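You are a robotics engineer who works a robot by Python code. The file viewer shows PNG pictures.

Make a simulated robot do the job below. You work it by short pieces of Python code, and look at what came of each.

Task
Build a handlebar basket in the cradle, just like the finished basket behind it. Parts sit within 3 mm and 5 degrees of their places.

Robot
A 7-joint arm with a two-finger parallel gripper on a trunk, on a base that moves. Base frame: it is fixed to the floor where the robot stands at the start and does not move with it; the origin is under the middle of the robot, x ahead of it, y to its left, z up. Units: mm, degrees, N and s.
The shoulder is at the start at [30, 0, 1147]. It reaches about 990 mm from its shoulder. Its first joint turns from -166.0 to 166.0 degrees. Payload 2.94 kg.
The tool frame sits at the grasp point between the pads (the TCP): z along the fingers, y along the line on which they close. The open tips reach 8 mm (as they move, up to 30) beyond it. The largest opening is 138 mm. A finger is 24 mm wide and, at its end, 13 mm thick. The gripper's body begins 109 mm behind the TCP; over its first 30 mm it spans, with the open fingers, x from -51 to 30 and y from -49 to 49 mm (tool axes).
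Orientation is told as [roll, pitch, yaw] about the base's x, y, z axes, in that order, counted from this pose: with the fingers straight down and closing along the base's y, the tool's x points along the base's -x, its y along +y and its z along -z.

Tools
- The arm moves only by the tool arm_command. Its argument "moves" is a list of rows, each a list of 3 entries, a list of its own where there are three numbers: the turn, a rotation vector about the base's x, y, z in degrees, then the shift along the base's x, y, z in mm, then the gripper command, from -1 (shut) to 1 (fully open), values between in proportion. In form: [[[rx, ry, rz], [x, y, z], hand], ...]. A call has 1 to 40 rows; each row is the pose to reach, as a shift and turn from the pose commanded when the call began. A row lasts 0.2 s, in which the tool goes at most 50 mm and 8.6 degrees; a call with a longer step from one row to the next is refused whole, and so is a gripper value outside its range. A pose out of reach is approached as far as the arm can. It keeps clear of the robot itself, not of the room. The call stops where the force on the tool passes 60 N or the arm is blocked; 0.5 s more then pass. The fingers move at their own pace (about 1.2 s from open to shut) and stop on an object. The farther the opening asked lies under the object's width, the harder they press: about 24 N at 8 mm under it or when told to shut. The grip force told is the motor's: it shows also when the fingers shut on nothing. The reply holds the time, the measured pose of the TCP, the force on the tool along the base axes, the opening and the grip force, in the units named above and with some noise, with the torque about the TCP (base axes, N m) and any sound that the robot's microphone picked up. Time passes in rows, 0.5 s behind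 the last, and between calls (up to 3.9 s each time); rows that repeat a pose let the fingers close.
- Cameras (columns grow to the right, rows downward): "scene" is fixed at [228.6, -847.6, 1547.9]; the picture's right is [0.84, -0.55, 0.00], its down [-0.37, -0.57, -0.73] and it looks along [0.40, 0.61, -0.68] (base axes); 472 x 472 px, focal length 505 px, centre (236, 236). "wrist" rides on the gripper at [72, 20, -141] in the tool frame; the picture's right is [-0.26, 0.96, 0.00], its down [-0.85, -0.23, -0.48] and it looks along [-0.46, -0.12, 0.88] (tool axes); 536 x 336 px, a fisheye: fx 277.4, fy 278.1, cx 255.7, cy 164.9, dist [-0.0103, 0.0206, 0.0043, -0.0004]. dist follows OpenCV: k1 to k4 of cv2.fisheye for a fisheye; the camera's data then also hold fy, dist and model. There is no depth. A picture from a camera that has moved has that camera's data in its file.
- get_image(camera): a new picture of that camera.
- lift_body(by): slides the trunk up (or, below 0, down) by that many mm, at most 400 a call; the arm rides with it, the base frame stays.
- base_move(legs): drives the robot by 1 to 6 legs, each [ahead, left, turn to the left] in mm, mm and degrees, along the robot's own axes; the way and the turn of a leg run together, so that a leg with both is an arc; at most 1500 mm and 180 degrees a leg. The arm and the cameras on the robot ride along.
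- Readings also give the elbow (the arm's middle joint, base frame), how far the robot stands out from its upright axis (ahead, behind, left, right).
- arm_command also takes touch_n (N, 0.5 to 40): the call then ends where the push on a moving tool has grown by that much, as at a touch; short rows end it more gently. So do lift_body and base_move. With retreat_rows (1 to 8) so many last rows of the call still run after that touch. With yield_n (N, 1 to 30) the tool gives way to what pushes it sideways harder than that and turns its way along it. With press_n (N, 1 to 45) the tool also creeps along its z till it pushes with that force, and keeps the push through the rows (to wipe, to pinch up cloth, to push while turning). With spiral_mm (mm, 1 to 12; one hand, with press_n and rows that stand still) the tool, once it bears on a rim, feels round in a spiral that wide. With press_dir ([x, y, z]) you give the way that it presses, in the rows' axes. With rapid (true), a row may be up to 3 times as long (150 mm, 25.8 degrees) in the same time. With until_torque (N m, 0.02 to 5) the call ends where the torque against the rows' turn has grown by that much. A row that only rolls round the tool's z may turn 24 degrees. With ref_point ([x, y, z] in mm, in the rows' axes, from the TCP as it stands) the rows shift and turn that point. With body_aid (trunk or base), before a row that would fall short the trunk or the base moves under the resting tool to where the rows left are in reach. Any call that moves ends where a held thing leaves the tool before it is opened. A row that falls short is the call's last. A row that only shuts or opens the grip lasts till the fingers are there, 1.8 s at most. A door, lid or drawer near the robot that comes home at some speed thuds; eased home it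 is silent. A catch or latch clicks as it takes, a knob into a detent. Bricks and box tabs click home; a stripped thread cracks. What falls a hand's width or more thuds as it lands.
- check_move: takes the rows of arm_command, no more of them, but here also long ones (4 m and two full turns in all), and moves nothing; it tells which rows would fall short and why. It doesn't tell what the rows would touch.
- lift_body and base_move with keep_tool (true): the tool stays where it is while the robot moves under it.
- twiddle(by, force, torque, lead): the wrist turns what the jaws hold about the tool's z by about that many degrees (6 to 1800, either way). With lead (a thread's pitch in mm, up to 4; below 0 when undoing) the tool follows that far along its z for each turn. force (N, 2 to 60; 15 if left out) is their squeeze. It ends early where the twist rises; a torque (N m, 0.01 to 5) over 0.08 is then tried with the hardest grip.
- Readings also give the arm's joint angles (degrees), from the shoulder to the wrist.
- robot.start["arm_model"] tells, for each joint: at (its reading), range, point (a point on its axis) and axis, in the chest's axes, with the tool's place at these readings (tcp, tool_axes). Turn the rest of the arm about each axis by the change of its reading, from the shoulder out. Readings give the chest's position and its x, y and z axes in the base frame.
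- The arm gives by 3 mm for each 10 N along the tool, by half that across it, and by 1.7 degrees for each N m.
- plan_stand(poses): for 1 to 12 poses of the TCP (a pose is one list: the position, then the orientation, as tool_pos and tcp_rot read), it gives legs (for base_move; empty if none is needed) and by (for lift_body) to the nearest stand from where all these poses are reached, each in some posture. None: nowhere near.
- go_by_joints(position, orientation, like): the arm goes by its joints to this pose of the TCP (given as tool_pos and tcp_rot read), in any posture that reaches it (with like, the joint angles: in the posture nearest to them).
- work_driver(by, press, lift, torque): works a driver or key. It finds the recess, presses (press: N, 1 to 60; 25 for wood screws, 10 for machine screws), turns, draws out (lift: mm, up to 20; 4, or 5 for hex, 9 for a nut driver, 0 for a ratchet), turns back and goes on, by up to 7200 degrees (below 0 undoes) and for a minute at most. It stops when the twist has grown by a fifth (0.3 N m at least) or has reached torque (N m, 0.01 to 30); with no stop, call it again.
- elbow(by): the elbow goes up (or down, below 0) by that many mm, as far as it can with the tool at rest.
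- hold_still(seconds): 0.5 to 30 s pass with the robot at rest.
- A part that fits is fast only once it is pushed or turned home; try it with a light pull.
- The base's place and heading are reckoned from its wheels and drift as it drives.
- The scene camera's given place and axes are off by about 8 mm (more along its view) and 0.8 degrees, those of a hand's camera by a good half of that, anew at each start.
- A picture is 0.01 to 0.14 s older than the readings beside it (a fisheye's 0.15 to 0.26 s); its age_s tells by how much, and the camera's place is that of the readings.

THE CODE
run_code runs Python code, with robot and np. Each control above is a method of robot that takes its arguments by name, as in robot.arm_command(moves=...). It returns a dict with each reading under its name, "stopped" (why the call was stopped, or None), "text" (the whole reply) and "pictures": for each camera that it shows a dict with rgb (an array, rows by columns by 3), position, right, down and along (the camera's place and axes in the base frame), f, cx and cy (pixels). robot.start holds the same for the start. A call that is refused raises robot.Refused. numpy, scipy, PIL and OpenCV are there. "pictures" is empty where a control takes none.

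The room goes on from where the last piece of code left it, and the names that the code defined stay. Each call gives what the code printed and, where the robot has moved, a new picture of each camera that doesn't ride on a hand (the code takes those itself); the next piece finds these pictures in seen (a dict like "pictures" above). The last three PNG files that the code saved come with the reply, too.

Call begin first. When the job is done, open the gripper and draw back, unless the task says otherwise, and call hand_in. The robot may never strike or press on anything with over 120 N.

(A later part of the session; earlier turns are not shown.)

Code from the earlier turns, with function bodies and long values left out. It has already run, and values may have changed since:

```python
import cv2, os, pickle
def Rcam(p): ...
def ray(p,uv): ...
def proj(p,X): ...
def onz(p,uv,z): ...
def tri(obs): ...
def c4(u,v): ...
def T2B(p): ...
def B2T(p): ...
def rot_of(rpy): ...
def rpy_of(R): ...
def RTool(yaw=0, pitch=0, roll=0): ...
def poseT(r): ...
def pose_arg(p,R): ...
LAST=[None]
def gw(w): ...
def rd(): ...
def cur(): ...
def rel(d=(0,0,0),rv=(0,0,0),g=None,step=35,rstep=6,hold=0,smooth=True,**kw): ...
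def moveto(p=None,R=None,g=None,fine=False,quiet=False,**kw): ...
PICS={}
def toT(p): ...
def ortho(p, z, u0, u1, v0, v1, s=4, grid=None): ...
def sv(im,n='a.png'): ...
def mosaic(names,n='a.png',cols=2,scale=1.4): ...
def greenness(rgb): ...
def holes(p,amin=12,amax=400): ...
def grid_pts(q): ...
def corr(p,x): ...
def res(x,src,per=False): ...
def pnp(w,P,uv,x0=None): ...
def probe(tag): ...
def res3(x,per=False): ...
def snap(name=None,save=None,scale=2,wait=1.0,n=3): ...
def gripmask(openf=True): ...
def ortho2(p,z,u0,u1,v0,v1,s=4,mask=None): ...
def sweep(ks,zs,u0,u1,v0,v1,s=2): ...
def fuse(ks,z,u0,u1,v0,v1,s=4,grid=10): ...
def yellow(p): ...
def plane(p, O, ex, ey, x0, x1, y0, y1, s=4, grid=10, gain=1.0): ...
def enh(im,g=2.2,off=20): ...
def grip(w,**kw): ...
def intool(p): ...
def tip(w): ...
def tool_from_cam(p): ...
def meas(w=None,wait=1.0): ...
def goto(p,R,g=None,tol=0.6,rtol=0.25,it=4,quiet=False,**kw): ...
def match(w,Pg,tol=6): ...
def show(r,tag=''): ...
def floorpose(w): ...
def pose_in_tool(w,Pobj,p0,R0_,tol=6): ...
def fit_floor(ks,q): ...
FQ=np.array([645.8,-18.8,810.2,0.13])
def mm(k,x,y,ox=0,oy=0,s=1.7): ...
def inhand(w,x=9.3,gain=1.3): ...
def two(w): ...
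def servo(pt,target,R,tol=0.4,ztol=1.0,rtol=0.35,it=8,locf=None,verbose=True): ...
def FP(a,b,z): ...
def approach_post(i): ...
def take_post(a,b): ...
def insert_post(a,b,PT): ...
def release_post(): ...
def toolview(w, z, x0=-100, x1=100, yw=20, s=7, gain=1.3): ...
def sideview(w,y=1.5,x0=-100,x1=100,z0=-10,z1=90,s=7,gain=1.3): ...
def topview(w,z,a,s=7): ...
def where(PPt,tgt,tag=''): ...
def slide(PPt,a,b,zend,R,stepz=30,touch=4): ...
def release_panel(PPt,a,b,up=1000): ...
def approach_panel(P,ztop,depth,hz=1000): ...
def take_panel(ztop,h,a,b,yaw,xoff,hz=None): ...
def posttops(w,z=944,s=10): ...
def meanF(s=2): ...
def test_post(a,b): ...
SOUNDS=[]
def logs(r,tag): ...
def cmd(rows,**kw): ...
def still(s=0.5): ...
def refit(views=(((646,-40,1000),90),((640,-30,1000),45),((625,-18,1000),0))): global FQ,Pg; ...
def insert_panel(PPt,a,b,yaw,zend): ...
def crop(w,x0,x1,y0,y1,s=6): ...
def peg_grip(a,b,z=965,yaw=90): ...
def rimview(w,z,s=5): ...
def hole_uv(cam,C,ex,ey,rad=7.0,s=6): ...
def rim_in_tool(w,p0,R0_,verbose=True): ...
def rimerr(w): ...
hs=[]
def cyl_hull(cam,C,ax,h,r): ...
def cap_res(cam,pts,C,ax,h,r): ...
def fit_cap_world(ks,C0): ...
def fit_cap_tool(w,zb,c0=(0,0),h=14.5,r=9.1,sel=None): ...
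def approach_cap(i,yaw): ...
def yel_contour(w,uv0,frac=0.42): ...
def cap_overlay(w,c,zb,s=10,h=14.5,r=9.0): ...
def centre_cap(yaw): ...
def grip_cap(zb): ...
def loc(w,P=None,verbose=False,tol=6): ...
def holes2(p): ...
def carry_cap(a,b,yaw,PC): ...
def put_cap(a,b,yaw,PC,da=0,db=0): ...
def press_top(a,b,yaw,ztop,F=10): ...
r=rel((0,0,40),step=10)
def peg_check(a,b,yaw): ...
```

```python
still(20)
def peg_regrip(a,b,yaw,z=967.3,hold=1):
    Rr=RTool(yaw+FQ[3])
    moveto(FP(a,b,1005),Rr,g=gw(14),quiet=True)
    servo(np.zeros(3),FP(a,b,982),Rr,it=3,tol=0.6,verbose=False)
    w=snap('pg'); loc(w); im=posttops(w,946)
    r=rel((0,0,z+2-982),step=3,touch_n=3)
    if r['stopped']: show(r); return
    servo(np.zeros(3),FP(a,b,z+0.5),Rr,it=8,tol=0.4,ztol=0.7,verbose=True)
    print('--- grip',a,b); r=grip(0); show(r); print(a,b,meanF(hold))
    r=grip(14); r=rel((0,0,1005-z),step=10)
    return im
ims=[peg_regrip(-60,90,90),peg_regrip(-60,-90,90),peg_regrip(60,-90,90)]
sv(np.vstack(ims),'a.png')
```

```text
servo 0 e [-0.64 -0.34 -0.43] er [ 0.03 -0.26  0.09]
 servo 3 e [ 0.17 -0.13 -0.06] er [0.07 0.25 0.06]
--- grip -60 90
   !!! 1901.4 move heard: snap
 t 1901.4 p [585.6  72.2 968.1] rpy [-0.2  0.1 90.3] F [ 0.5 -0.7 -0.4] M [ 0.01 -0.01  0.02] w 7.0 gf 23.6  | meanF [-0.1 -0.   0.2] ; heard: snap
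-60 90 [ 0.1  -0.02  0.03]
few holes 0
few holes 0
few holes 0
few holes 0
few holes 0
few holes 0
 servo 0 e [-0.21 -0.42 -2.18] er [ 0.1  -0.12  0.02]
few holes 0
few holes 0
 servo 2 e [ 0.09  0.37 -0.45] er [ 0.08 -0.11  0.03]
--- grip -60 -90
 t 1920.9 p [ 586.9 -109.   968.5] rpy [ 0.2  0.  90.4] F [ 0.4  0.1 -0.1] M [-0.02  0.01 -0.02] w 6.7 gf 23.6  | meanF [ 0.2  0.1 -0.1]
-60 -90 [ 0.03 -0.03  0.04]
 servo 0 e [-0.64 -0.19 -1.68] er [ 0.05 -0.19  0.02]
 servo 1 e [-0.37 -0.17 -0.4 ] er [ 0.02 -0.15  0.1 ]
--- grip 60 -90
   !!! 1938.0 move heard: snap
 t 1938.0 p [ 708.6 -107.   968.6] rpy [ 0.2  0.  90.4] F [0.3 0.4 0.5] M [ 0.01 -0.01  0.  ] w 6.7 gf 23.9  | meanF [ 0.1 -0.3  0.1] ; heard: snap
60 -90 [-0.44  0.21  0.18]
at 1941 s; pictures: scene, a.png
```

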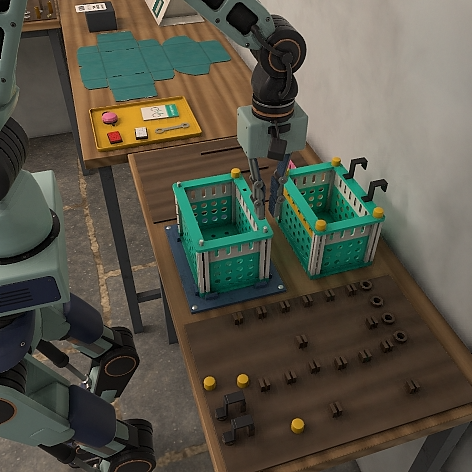

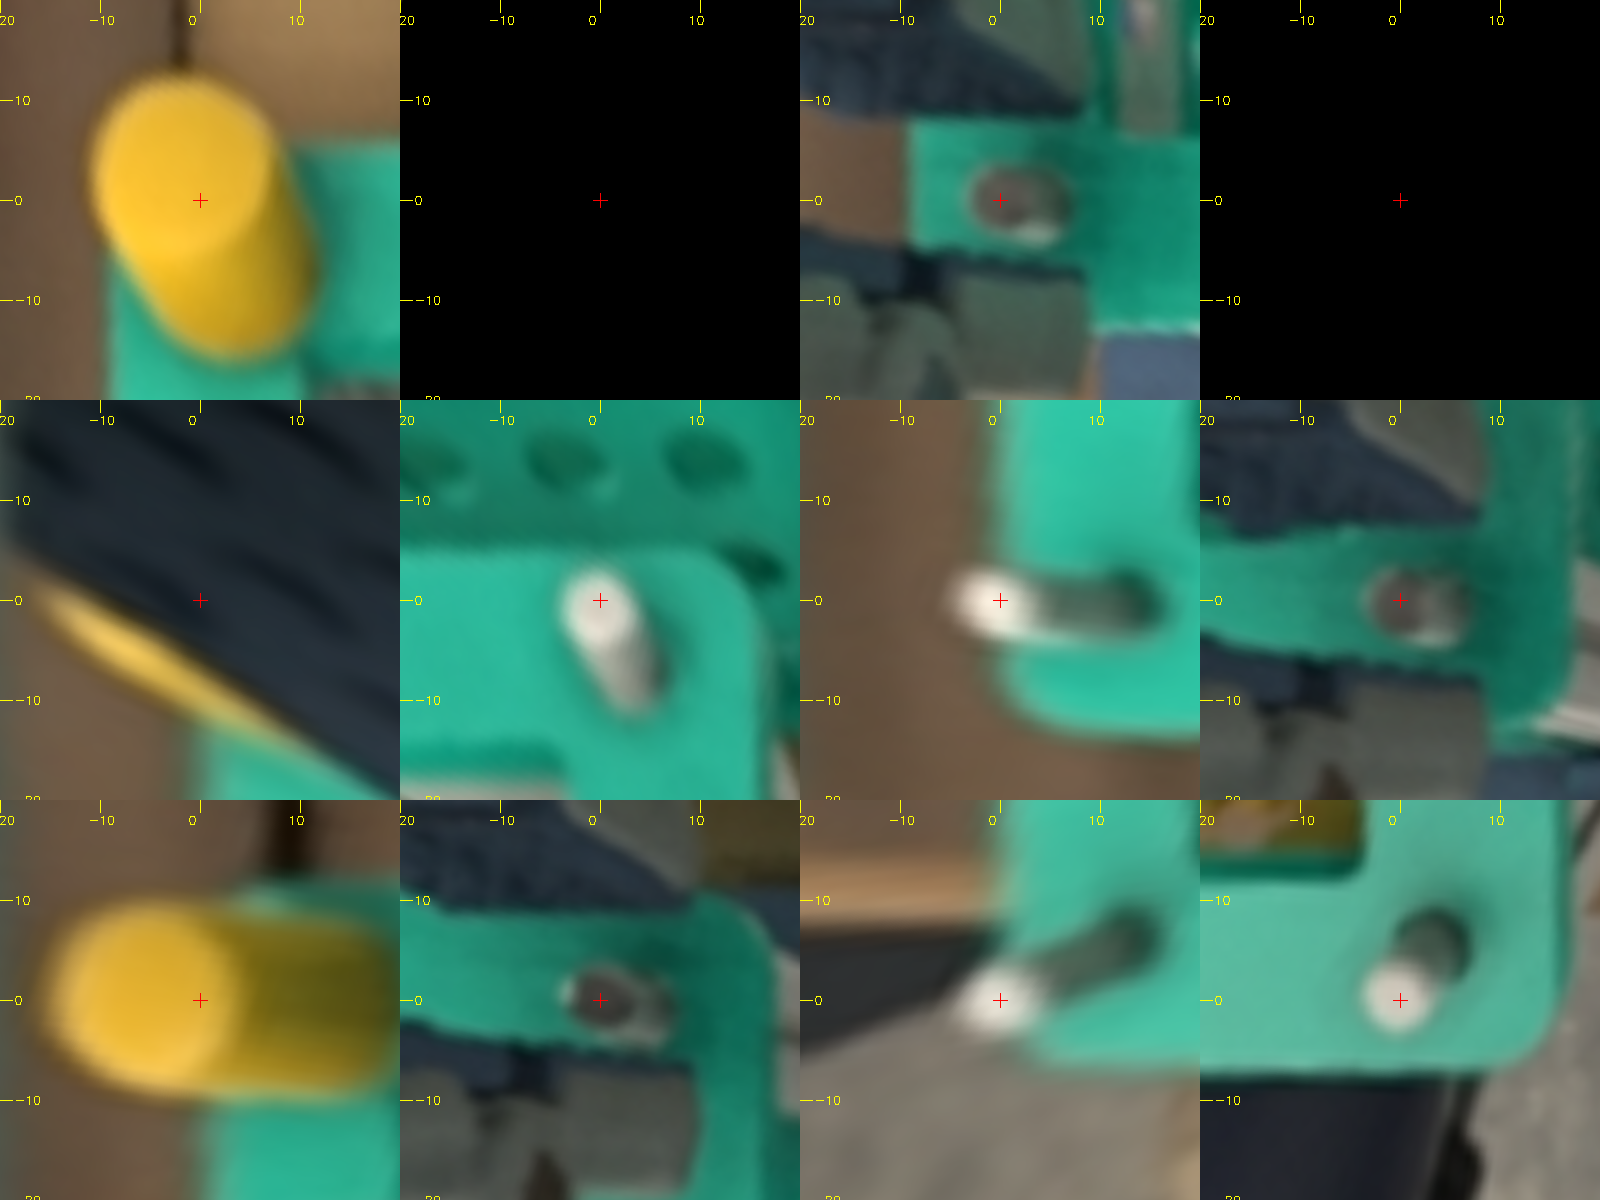

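```python
a,b,yaw=-60,-90,-100; Rr=RTool(yaw+FQ[3])
moveto(FP(0,-60,1012),RTool(0),quiet=True)
moveto(FP(a,b,1005),Rr,g=gw(14),quiet=True)
servo(np.zeros(3),FP(a,b,982),Rr,it=3,tol=0.6,verbose=False)
r=rel((0,0,-12.5),step=3,touch_n=3)
servo(np.zeros(3),FP(a,b,967.8),Rr,it=10,tol=0.25,ztol=0.7)
print('--- grip'); r=grip(0); show(r); print(meanF(2))
print('--- pull'); r=rel((0,0,2.5),step=0.5,smooth=False,touch_n=5); show(r); print(meanF(1))
r=rel((0,0,-2.5),step=0.5,smooth=False,touch_n=3); show(r)
r=grip(14); r=rel((0,0,18),step=5); r=grip(0); still(20)
print('--- press'); press_top(a,b,yaw,946,F=5)
```

```text
servo 0 e [ 0.67  0.2  -1.44] er [ 0.04 -0.13 -0.08]
 servo 10 e [0.62 0.07 0.2 ] er [ 0.08 -0.08 -0.08]
--- grip
   !!! 1971.8 move heard: snap
 t 1971.8 p [ 588.  -109.4  967. ] rpy [  0.   -0.1 -99.6] F [0.5 0.3 0.4] M [-0.02  0.04  0.02] w 6.8 gf 23.1  | meanF [ 0.2 -0.2 -0.1] ; heard: snap
[ 0.71 -0.47 -0.01]
--- pull
 t 1975.2 p [ 587.7 -108.4  969.9] rpy [ -0.1  -0.1 -99.6] F [ 1.  -0.  -2.6] M [-0.04 -0.01 -0.04] w 6.8 gf 23.8  | 
[ 0.62  0.64 -3.04]
 t 1977.5 p [ 587.2 -110.9  966.5] rpy [ -0.1  -0.1 -99.6] F [ 0.  -0.5 -1.4] M [ 0.02  0.03 -0.01] w 6.8 gf 23.8  | 
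--- press
   !!! 2006.9 move heard: pop
 t 2006.9 p [ 589.5 -109.9  973.9] rpy [  0.   -0.1 -99.6] F [ 0.  -0.4  1.1] M [-0.04 -0.02 -0.02] w 0.2 gf 17.8 | STOP: stopped in row 8: the force on the tool changed by as much as was asked; the commanded pose now lies on the ro | heard: pop
tip z 946.313252161195 [-0.22 -0.16  0.56]
at 2010 s; pictures: scene
```

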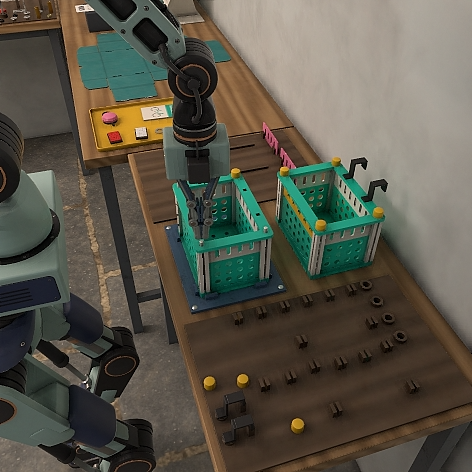

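```python
still(20)
for F in (5,12,25):
    print('--- press',F); 
    w=servo(np.array([0,0,27.1]),FP(a,b,949),Rr,it=4,tol=0.7,verbose=False)
    n0=len(SOUNDS)
    r=rel((0,0,-14),step=0.8,smooth=False,touch_n=F); show(r); print(meanF(1))
    r=rel((0,0,12),step=5); still(5)
    if len(SOUNDS)>n0: break
```

```text
--- press 5
   !!! 2036.8 move heard: snap
 t 2036.8 p [ 587.3 -109.9  974.8] rpy [  0.   -0.1 -99.6] F [0.5 0.  0.1] M [-0.01 -0.01  0.01] w 0.2 gf 17.3 | STOP: stopped in row 8: the force on the tool changed by as much as was asked; the commanded pose now lies on the ro | heard: snap
[ 0.07 -0.07  0.89]
at 2044 s; pictures: scene
```

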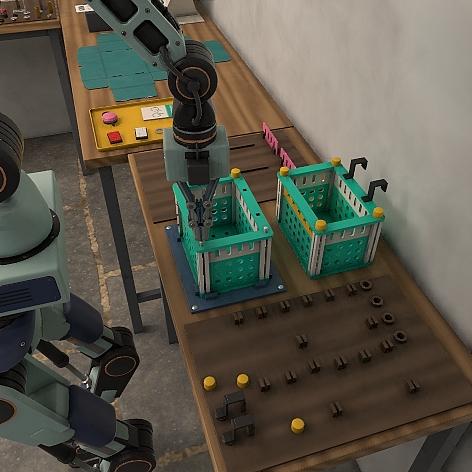

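```python
r=rel((0,0,35),step=10)
moveto(FP(-20,-90,1020),RTool(0),g=gw(32),quiet=True)
CAPS=[]
for C0 in [(584,-274.5),(599,-317),(545.5,-305),(656,-414.5)]:
    o=fit_cap_world(hs+['t0','t6','t7','u3'],C0); print(o); CAPS.append(o[0][:2])
def approach_cap(i,yaw):
    P=CAPS[i]; p0,R_=cur()
    if p0[1]>-200: 
        moveto((p0[0],p0[1],max(1020,p0[2])),R_,g=gw(32),quiet=True); moveto((620,-230,1020),RTool(yaw),quiet=True)
    r=moveto((*P,910),RTool(yaw),g=gw(32),quiet=True)
    r=goto((*P,862),RTool(yaw),step=15,it=2)
    p0,_=cur(); r=rel((0,0,838-p0[2]),step=4,touch_n=4); show(r)
    if r['stopped']: return
    return centre_cap(yaw)
c,zb=approach_cap(1,120); PC=grip_cap(zb)
```

```text
(array([ 583.9 , -273.88,   13.89,    9.22]), 6, np.float64(0.736800480564138))
(array([ 599.2 , -316.76,   14.83,    9.02]), 8, np.float64(0.9600271565354729))
(array([ 545.26, -304.98,   14.7 ,    9.11]), 7, np.float64(0.8004323160486119))
(array([ 656.67, -415.32,   14.55,    9.25]), 7, np.float64(0.6230645248239122))
goto [ 599.2  -316.76  862.  ] err [-0.78 -0.73 -0.24] [0.14 0.04 0.03] it 2
 t 2065.7 p [ 599.6 -316.   836.7] rpy [ -0.    0.1 120. ] F [ 1.2  0.4 -1. ] M [0.02 0.03 0.02] w 32.0 gf 0.1  | 
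cap in tool [ 0.55 -0.02] 0.22 z 836.5 er [ 0.16  0.07 -0.  ]
 t 2068.7 p [ 599.6 -315.8  836.9] rpy [ -0.    0.1 120. ] F [-0.1  0.2 -0.7] M [-0.01  0.02 -0.01] w 18.8 gf 23.8  | meanF [-0.  -0.3 -0.2]
 t 2071.8 p [ 598.8 -316.4  863. ] rpy [ -0.    0.1 120. ] F [-0.1  0.4  0.1] M [ 0.01  0.03 -0.04] w 18.8 gf 24.5  | 
held [0.53 0.31] 0.42554507172535216 31.205403650504877
at 2073 s; pictures: scene, a.png
```

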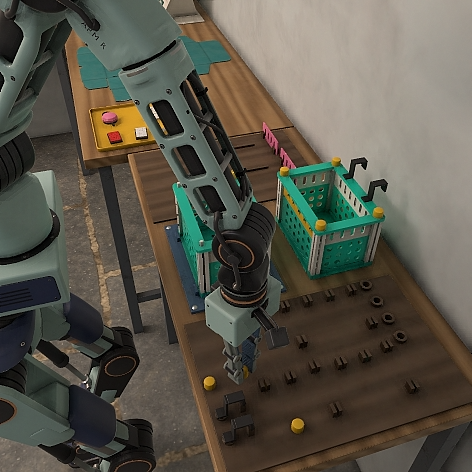

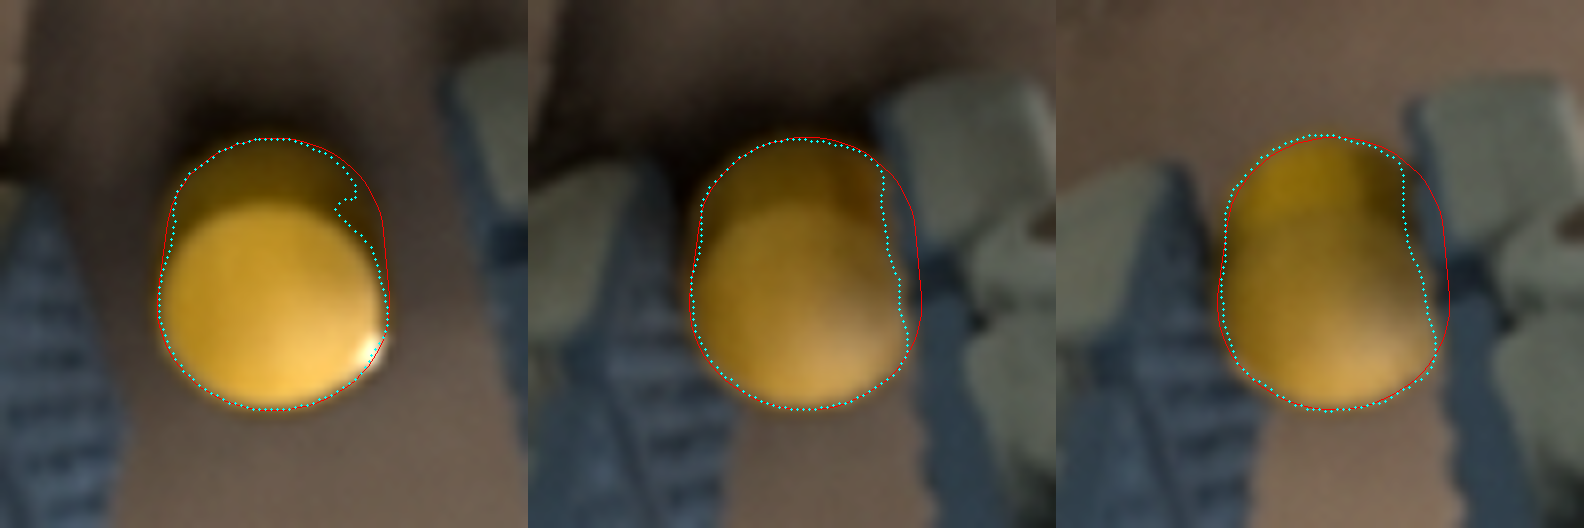

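```python
PC[1]=0.2; carry_cap(-60,90,135,PC)
```

```text
servo 0 e [ 1.44  0.34 -5.32] er [0.12 0.12 0.02]
 servo 1 e [-0.22  0.13 -0.03] er [0.15 0.08 0.12]
loc n 7 dx [-0.17  0.56  0.01  0.    0.   -0.14] rms 0.07400990361395549 area 0.82
at 2083 s; pictures: scene, b.png, a.png
```

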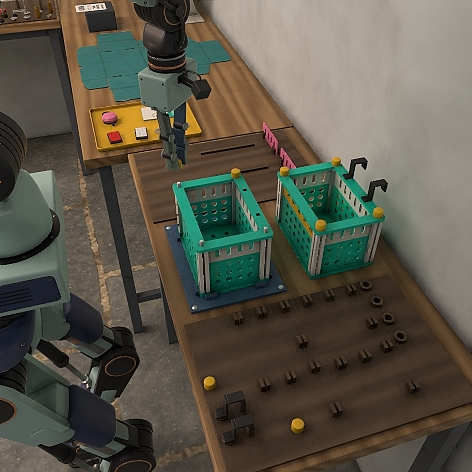

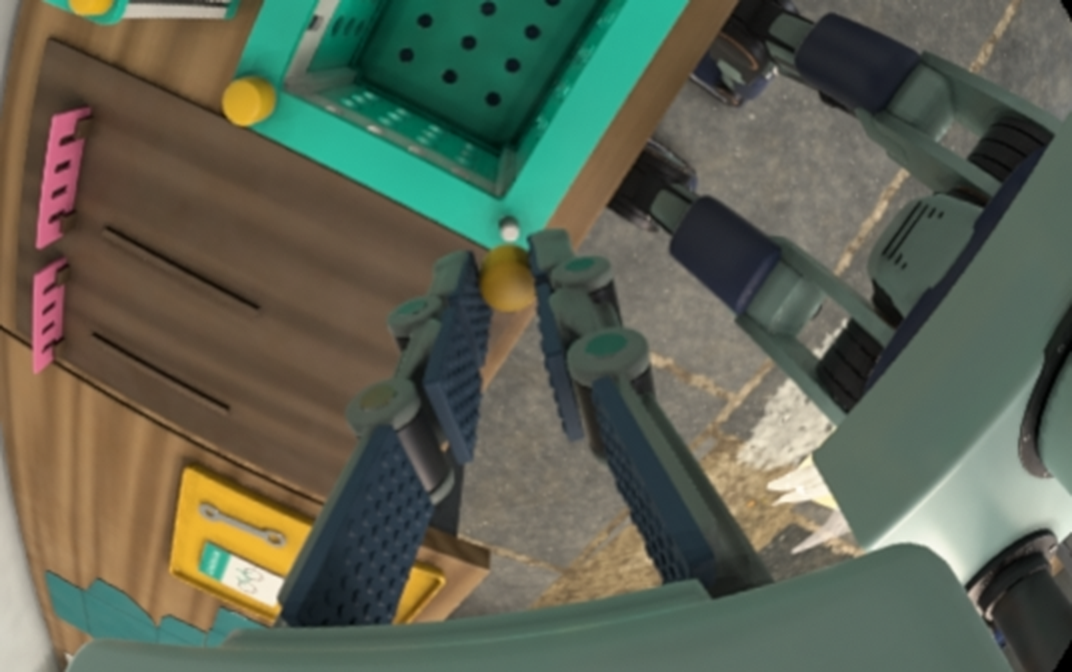

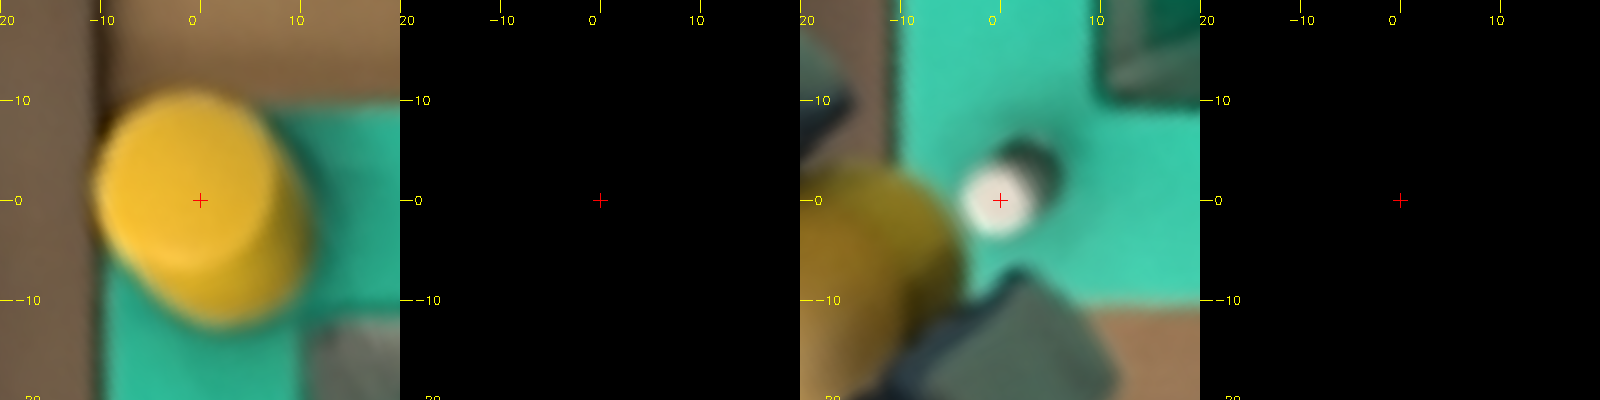

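```python
def put_cap(a,b,yaw,PC,da=0,db=0):
    Rr=RTool(yaw+FQ[3])
    w=servo(PC,FP(a+da,b+db,955),Rr,it=2,tol=1.0,verbose=False)
    w=servo(PC,FP(a+da,b+db,948),Rr,it=12,tol=0.25,rtol=0.35)
    for i in range(10):
        p,R=loc(w); e=FP(a+da,b+db,0)-(p+R@PC)
        last=-e[2]<938.5
        r=rel((0.4*e[0],0.4*e[1],-5 if last else -2),step=0.5,smooth=False,touch_n=3)
        w=snap('cp4',n=1); p,R=loc(w); q=p+R@PC-FP(a+da,b+db,0); print('  cap at',q,meanF(1),'STOP' if r['stopped'] else '')
        if r['stopped'] or last: break
    sv(cv2.resize(w['rgb'],None,fx=2,fy=2,interpolation=cv2.INTER_CUBIC),'b.png')
    return q,r
q,r=put_cap(-60,90,135,PC,-0.1,0.2)
```

```text
servo 0 e [ 0.04  0.19 -7.02] er [0.13 0.11 0.06]
 servo 1 e [ 0.01  0.04 -0.57] er [0.15 0.11 0.09]
  cap at [  0.41  -0.17 946.56] [-0.09  0.16 -0.18] 
   !!! 2095.4 move heard: pop
  cap at [  0.62   0.55 944.17] [ 0.09 -0.15  0.04] 
  cap at [ -0.43  -0.27 941.35] [ 0.07  0.03 -0.04] 
  cap at [ -0.27   0.01 939.05] [-0.17  0.01 -0.14] 
  cap at [ -0.22  -0.19 937.39] [-0.04  0.13  0.18] 
   !!! 2108.7 move heard: snap
  cap at [  0.2   -0.66 937.19] [ 0.08 -0.18  0.12] STOP
at 2111 s; pictures: scene, b.png
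```

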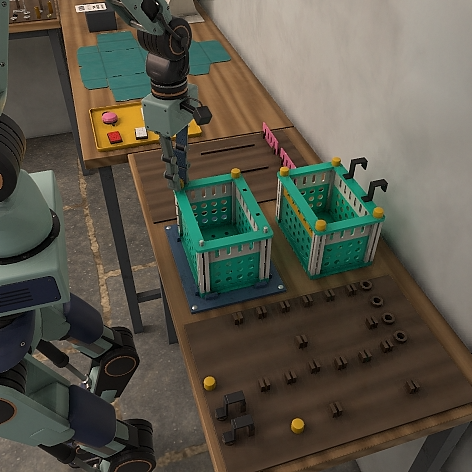

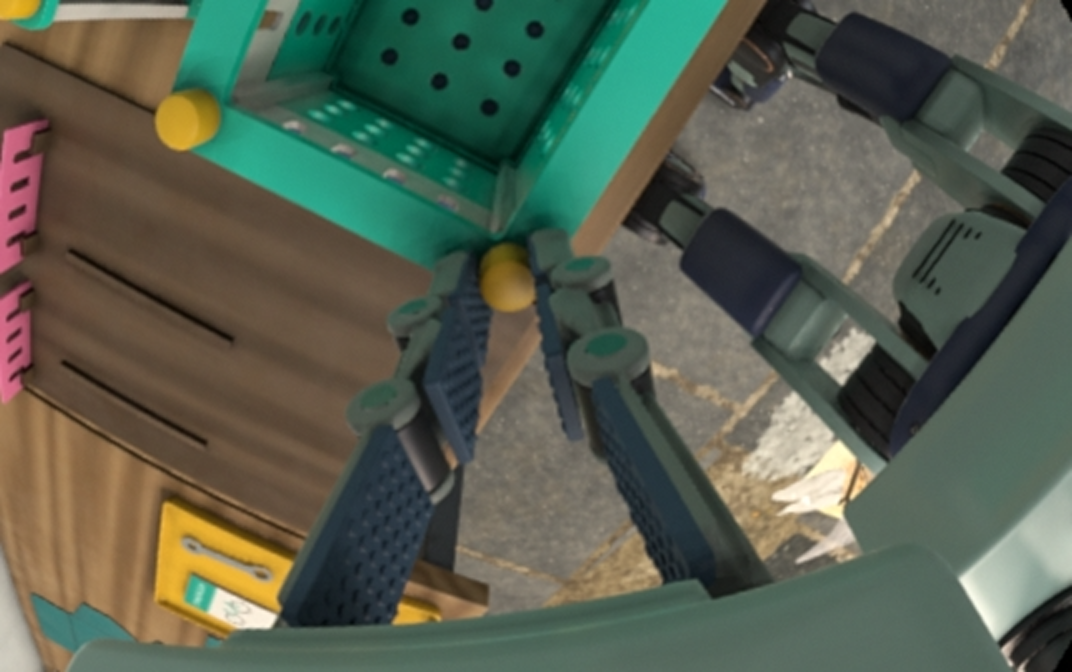

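```python
r=rel((0,0,-6),step=0.8,smooth=False,touch_n=10); show(r); print(meanF(2))
w0=snap('cq0'); print(loc(w0)[0],meas(w0)[0])
for i in range(3):
    r=rel((0,0,1.2),step=0.4,smooth=False,touch_n=5); F=meanF(2); w1=snap('cq1'); print(i,F,loc(w1)[0],meas(w1)[0],r['stopped'])
    if F[2]<-2: break
def crop2(w,x0,x1,y0,y1,s=6): return cv2.resize(w['rgb'][y0:y1,x0:x1],None,fx=s,fy=s,interpolation=cv2.INTER_CUBIC)
sv(np.vstack([crop2(x,60,320,20,170,5) for x in (w0,w1)]),'a.png')
```

```text
t 2112.5 p [585.8  71.8 968.9] rpy [  0.    0.2 135.3] F [-0.1  0.9 -0.4] M [ 0.01  0.   -0.02] w 18.8 gf 24.0 | STOP: stopped in row 7: the force on the tool changed by as much as was asked; the commanded pose now lies on the ro | 
[ 0.27 -0.26  0.04]
[584.99  71.14 968.45] [585.43  70.8  968.33]
0 [ 0.34 -0.23 -2.7 ] [585.14  71.11 968.52] [585.49  70.79 968.5 ] None
at 2119 s; pictures: scene, a.png
```

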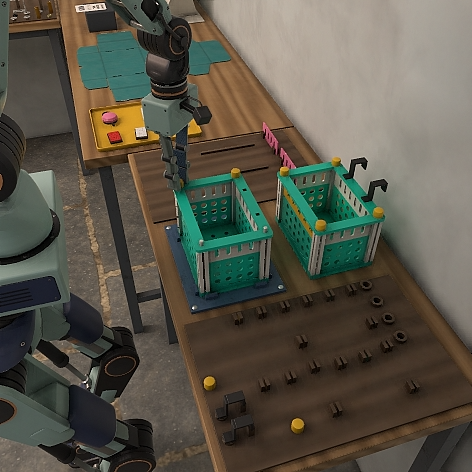

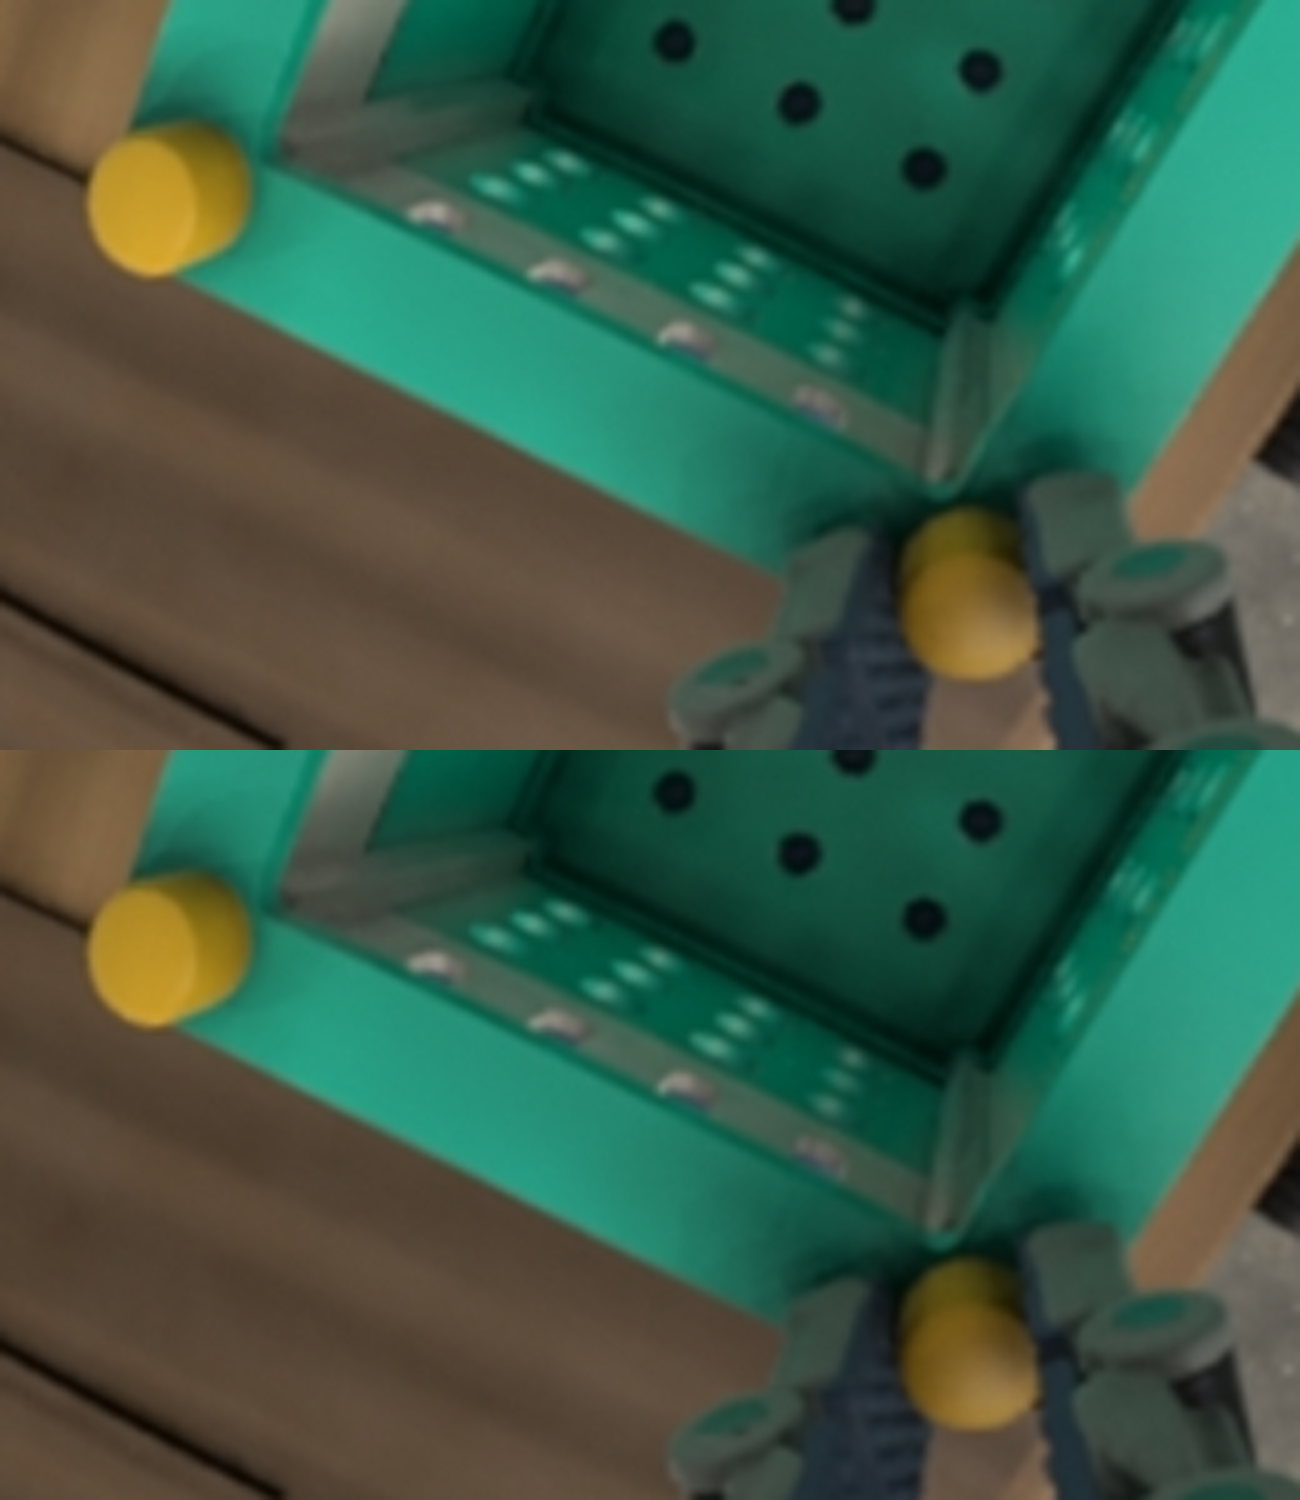

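```python
r=rel((0,0,-1.2)); show(r)
r=grip(32); show(r)
p,R=cur(); print(p)
r=rel((0,0,1020-p[2])); show(r)
print(CAPS)
```

```text
t 2119.6 p [585.8  71.8 968.9] rpy [  0.    0.2 135.3] F [-0.1 -0.3 -1.2] M [-0.01 -0.03 -0.07] w 18.8 gf 24.2  | 
 t 2120.4 p [585.8  71.8 968.9] rpy [  0.    0.2 135.3] F [-1.   0.2 -0.8] M [0.02 0.02 0.02] w 32.5 gf 0.1  | meanF [-0.5 -0.3 -0.2]
[585.79  71.85 968.9 ]
 t 2121.2 p [ 585.4   73.  1020.1] rpy [ -0.1   0.2 135.5] F [-0.5 -0.   0.6] M [ 0.03  0.01 -0.01] w 32.5 gf 0.0  | 
[array([ 583.9 , -273.88]), array([ 599.2 , -316.76]), array([ 545.26, -304.98]), array([ 656.67, -415.32])]
at 2121 s; pictures: scene
```

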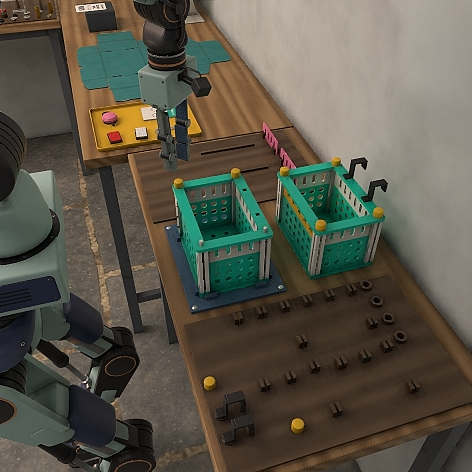

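```python
out=approach_cap(2,90); print(out)
w=PICS['cp0']; sv(cv2.resize(w['rgb'],None,fx=2,fy=2,interpolation=cv2.INTER_CUBIC),'b.png')
```

```text
goto [ 545.26 -304.98  862.  ] err [-0.6   0.08  0.35] [ 0.16 -0.22  0.01] it 2
 t 2133.4 p [ 546.3 -303.   836.9] rpy [ 0.2  0.2 90. ] F [-0.3 -0.1 -0.2] M [ 0.01 -0.01 -0.02] w 32.5 gf 0.0  | 
cap in tool [ 1.08 -0.64] 0.14 z 837.2 er [ 0.14 -0.19 -0.01]
cap in tool [-0.54  0.04] 0.12 z 838.0 er [ 0.19 -0.21  0.02]
cap in tool [0.85 0.39] 0.13 z 836.9 er [ 0.2  -0.17  0.04]
(array([0.85, 0.39]), np.float64(31.61394851640307))
at 2137 s; pictures: scene, b.png
```

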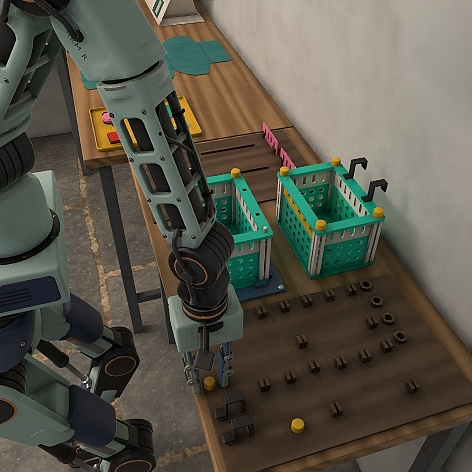

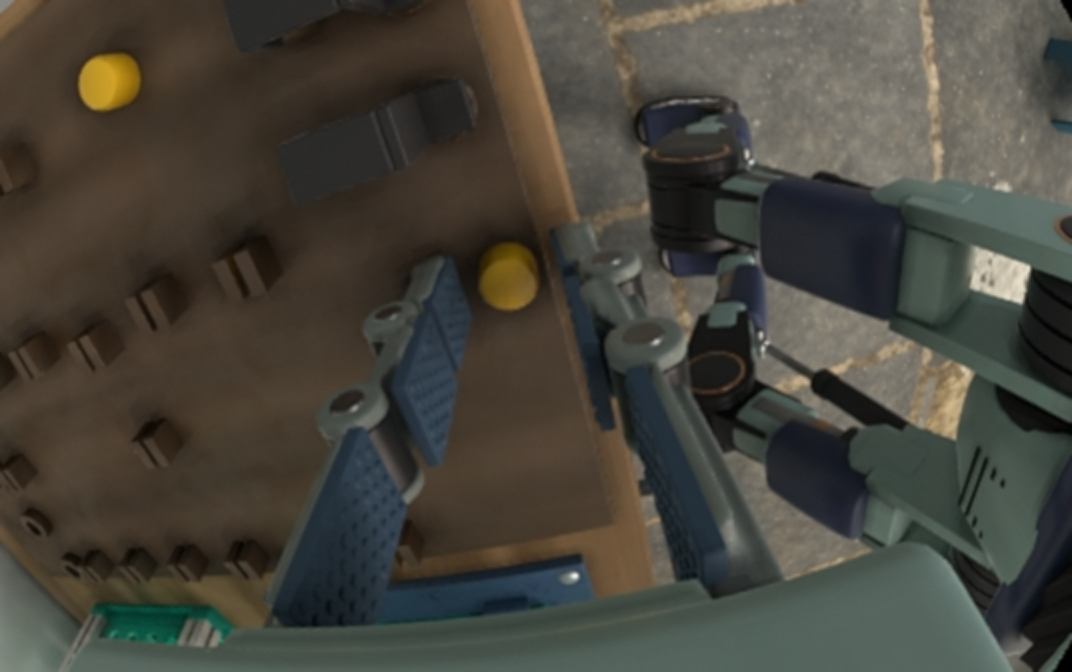

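```python
c,zb=out
PC=grip_cap(zb); print(PC)
```

```text
t 2139.4 p [ 546.  -303.7  836.5] rpy [-0.1 -0.3 90. ] F [0.2 0.1 1.3] M [-0.   -0.03  0.03] w 19.4 gf 23.6  | meanF [ 0.2  0.  -0.1]
 t 2142.7 p [ 546.1 -304.6  863.9] rpy [-0.1 -0.3 90. ] F [-0.4 -0.1 -0.6] M [-0.01  0.04  0.01] w 19.4 gf 23.7  | 
held [0.7  0.48] 0.5947460600885635 31.543284850284806
[ 0.7   0.48 31.54]
at 2144 s; pictures: scene, a.png
```

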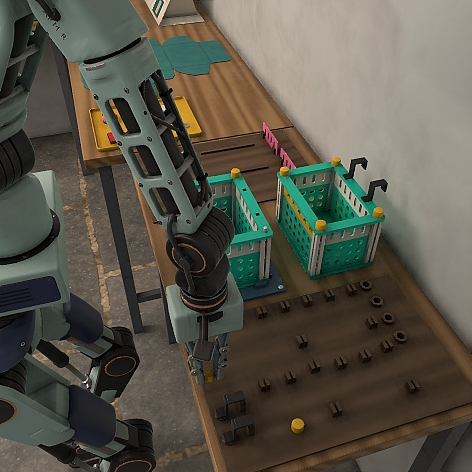

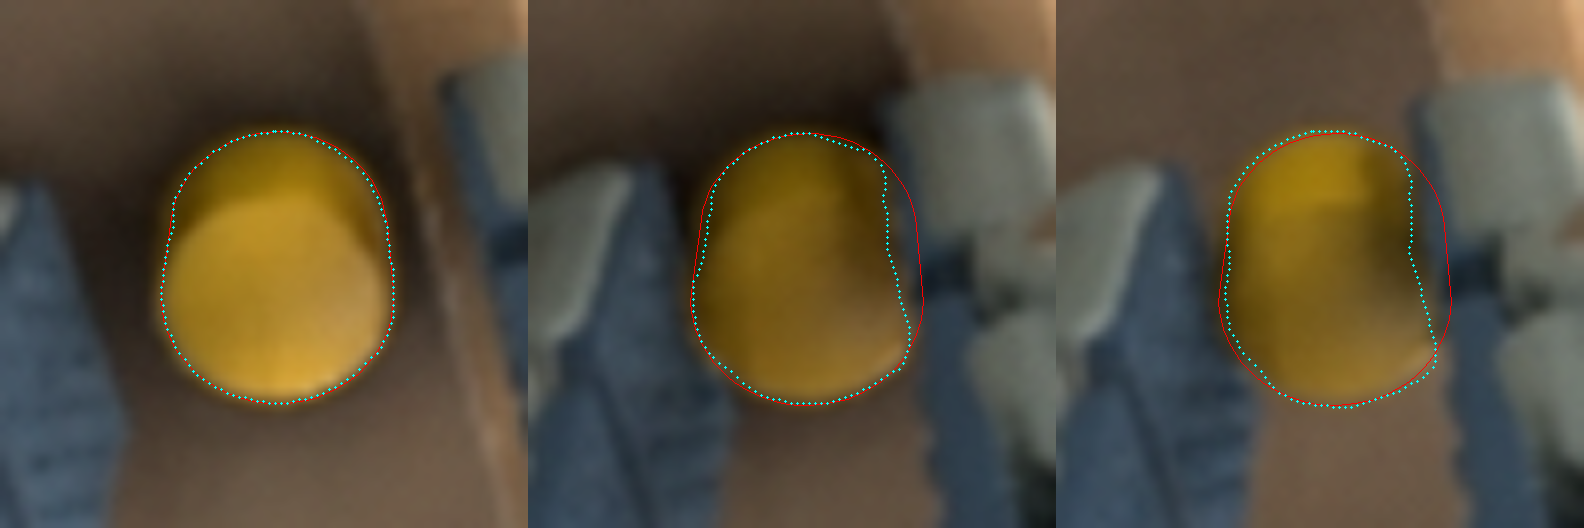

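```python
PC[1]=0.2
p0,R_=cur()
moveto((p0[0],p0[1],1020),R_,step=25,quiet=True)
moveto((600,-250,1020),RTool(0),quiet=True)
carry_cap(-60,-90,-100,PC); show(LAST[0]); print(LAST[0]['joint angles'])
```

```text
servo 0 e [-1.09  0.61 -3.81] er [-0.28 -0.11  0.03]
 servo 1 e [ 0.13 -0.59  0.08] er [-0.32 -0.14  0.01]
loc n 8 dx [-0.09  0.58  0.57  0.01 -0.01 -0.18] rms 0.07573038051965464 area 0.82
 t 2161.0 p [ 585.7 -110.3 1015.7] rpy [ -0.2   0.3 -99.4] F [-0.7 -0.2  0.1] M [-0.02 -0.04  0.01] w 19.4 gf 23.8  | meanF [-0.  -0.2 -0.2]
[10.7, -0.4, 1.5, 135.0, 0.4, 45.6, 89.9]
at 2161 s; pictures: scene, b.png, a.png
```

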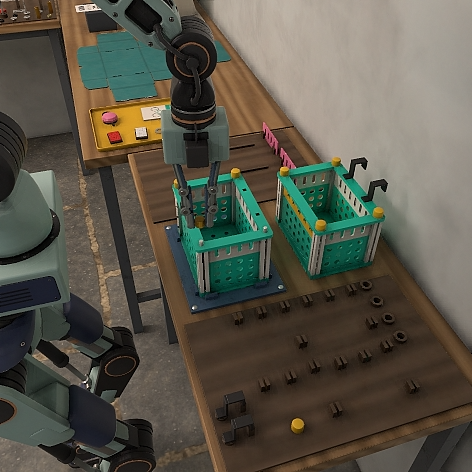

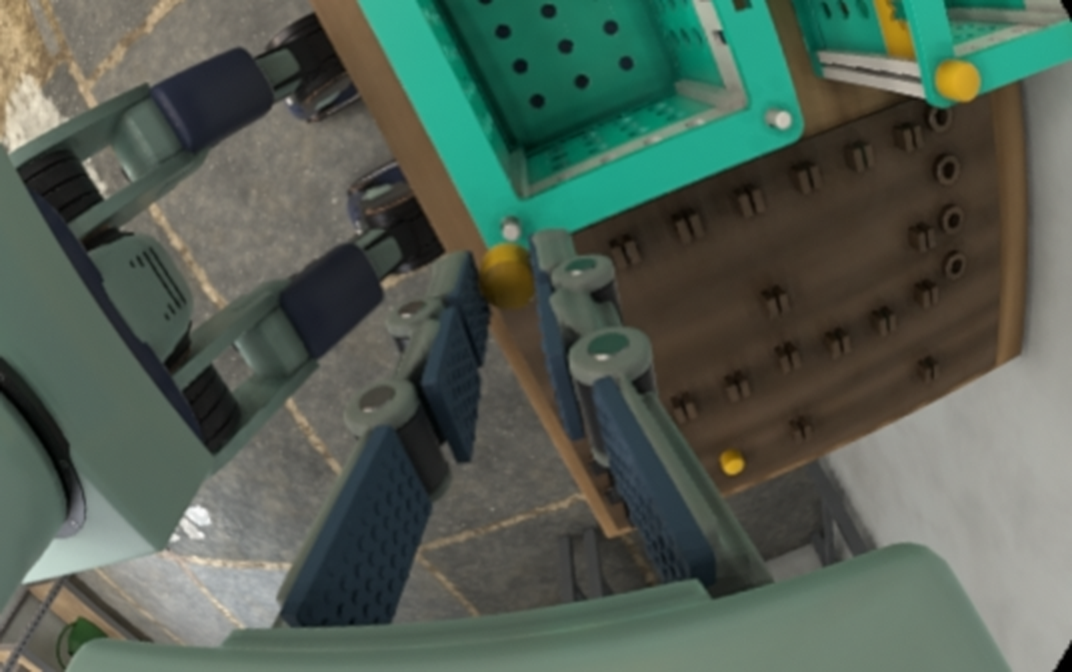

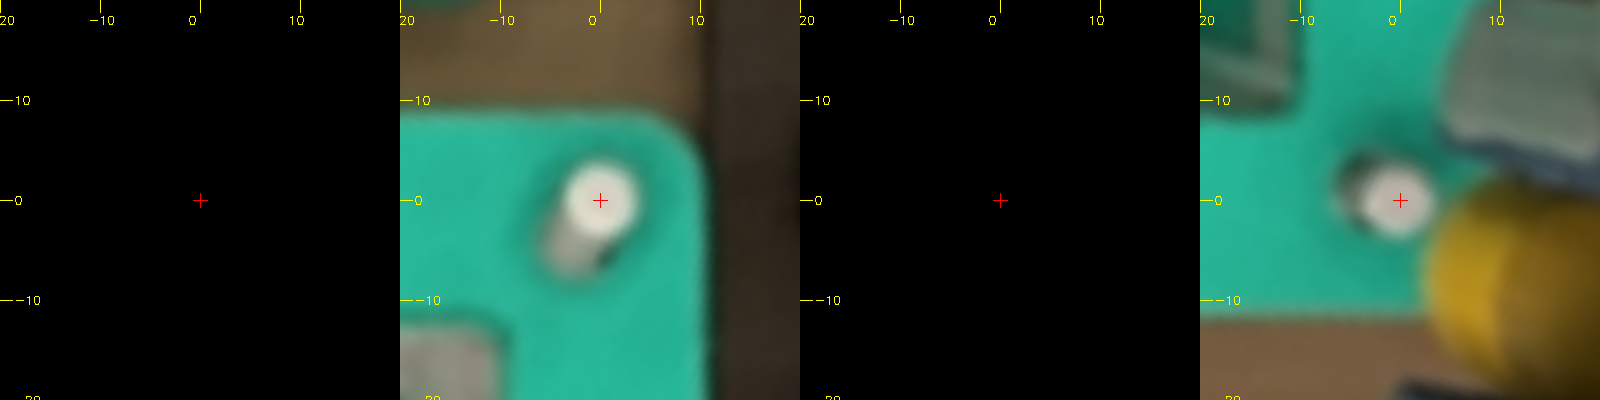

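```python
q,r=put_cap(-60,-90,-100,PC,-0.1,0.1); show(r)
```

```text
servo 0 e [ 0.55  0.6  -8.33] er [ 0.37  0.1  -0.02]
 servo 4 e [-0.18  0.24  0.28] er [ 0.13 -0.34  0.03]
   !!! 2175.2 still heard: pop
  cap at [ -0.54   1.15 945.28] [ 0.15 -0.07  0.03] 
  cap at [  0.91   0.7  943.77] [-0.3   0.12 -0.08] 
  cap at [ -0.67   0.07 941.61] [-0.25  0.12 -0.03] 
  cap at [ -0.58   0.17 939.29] [ 0.08 -0.17  0.12] 
  cap at [ -0.19   0.03 938.09] [ 0.11 -0.09 -0.02] 
   !!! 2190.5 move heard: snap, snap
  cap at [  0.47   0.15 937.77] [0.41 1.73 0.31] STOP
 t 2190.5 p [ 587.2 -109.3  970. ] rpy [ -0.2  -0.2 -99.4] F [1.8 1.4 1.7] M [-0.02 -0.08  0.02] w 19.4 gf 24.0 | STOP: stopped in row 3: the force on the tool changed by as much as was asked; the commanded pose now lies on the ro | heard: snap, snap
at 2192 s; pictures: scene, b.png
```

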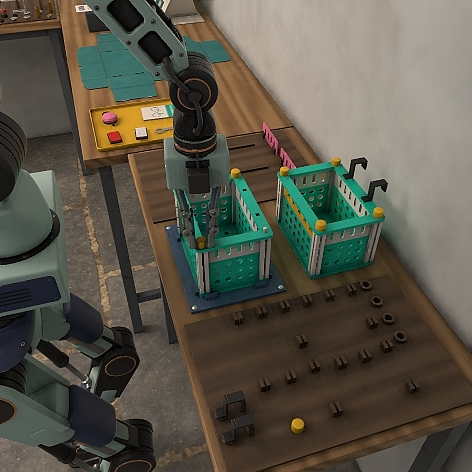

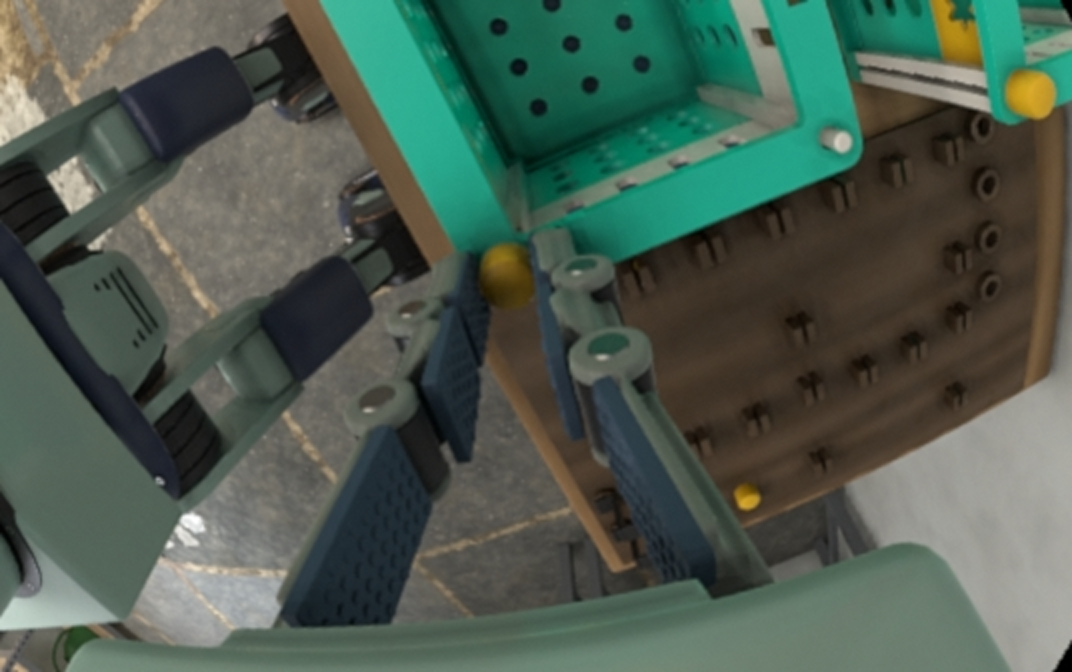

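```python
r=rel((0,0,-3),step=0.4,smooth=False,touch_n=6); show(r)
w=snap('cp4',n=2); p,R=loc(w); print(p+R@PC-FP(-60,-90,0),meanF(1))
```

```text
t 2194.0 p [ 586.9 -109.9  970. ] rpy [ -0.1  -0.1 -99.5] F [-0.3  0.  -0.2] M [-0.01 -0.01  0.  ] w 19.4 gf 23.5 | STOP: stopped in row 5: the force on the tool changed by as much as was asked; the commanded pose now lies on the ro | 
[  0.35   0.31 937.9 ] [ 0.1  -0.25  0.19]
at 2196 s; pictures: scene
```

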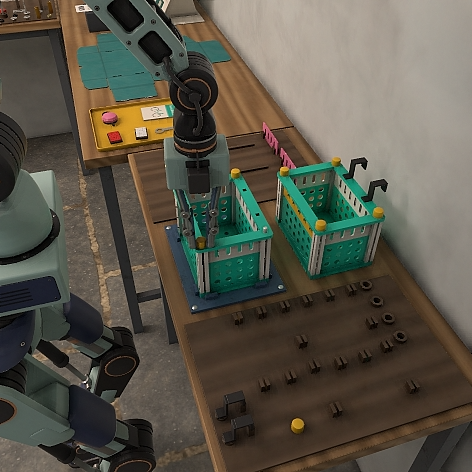

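```python
r=grip(32); show(r)
p,R=cur(); r=rel((0,0,1020-p[2]),step=20); show(r)
w=snap('fr_cap','a.png')
moveto((620,-230,1020),RTool(0),quiet=True)
out=approach_cap(3,90); print(out)
w=PICS['cp0']; sv(cv2.resize(w['rgb'],None,fx=2,fy=2,interpolation=cv2.INTER_CUBIC),'b.png')
```

```text
t 2196.8 p [ 586.1 -110.5  969.4] rpy [ -0.1  -0.1 -99.5] F [-0.  -0.6  0.9] M [-0.01 -0.01  0.02] w 32.1 gf 0.2  | meanF [ 0.1  0.1 -0.1]
 t 2198.0 p [ 587.1 -110.  1020.5] rpy [  0.   -0.1 -99.5] F [ 0.2 -0.9 -0.8] M [ 0.02 -0.01  0.  ] w 32.1 gf 0.1  | 
goto [ 656.67 -415.32  862.  ] err [ 1.21 -0.42  0.38] [0.33 0.02 0.34] it 2
 t 2215.9 p [ 656.4 -413.   837.3] rpy [ 0.   0.4 89.6] F [-0.5 -0.5  0.3] M [0.04 0.02 0.02] w 32.1 gf 0.0  | 
cap in tool [ 0.53 -0.3 ] 0.14 z 838.0 er [0.34 0.02 0.33]
cap in tool [1.25 0.08] 0.18 z 836.0 er [-0.21  0.23  0.33]
cap in tool [-0.18 -0.5 ] 0.17 z 838.2 er [-0.31 -0.35 -0.19]
cap in tool [0.74 0.07] 0.16 z 836.4 er [ 0.04 -0.04 -0.11]
(array([0.74, 0.07]), np.float64(31.057124865245896))
at 2222 s; pictures: scene, a.png, b.png
```

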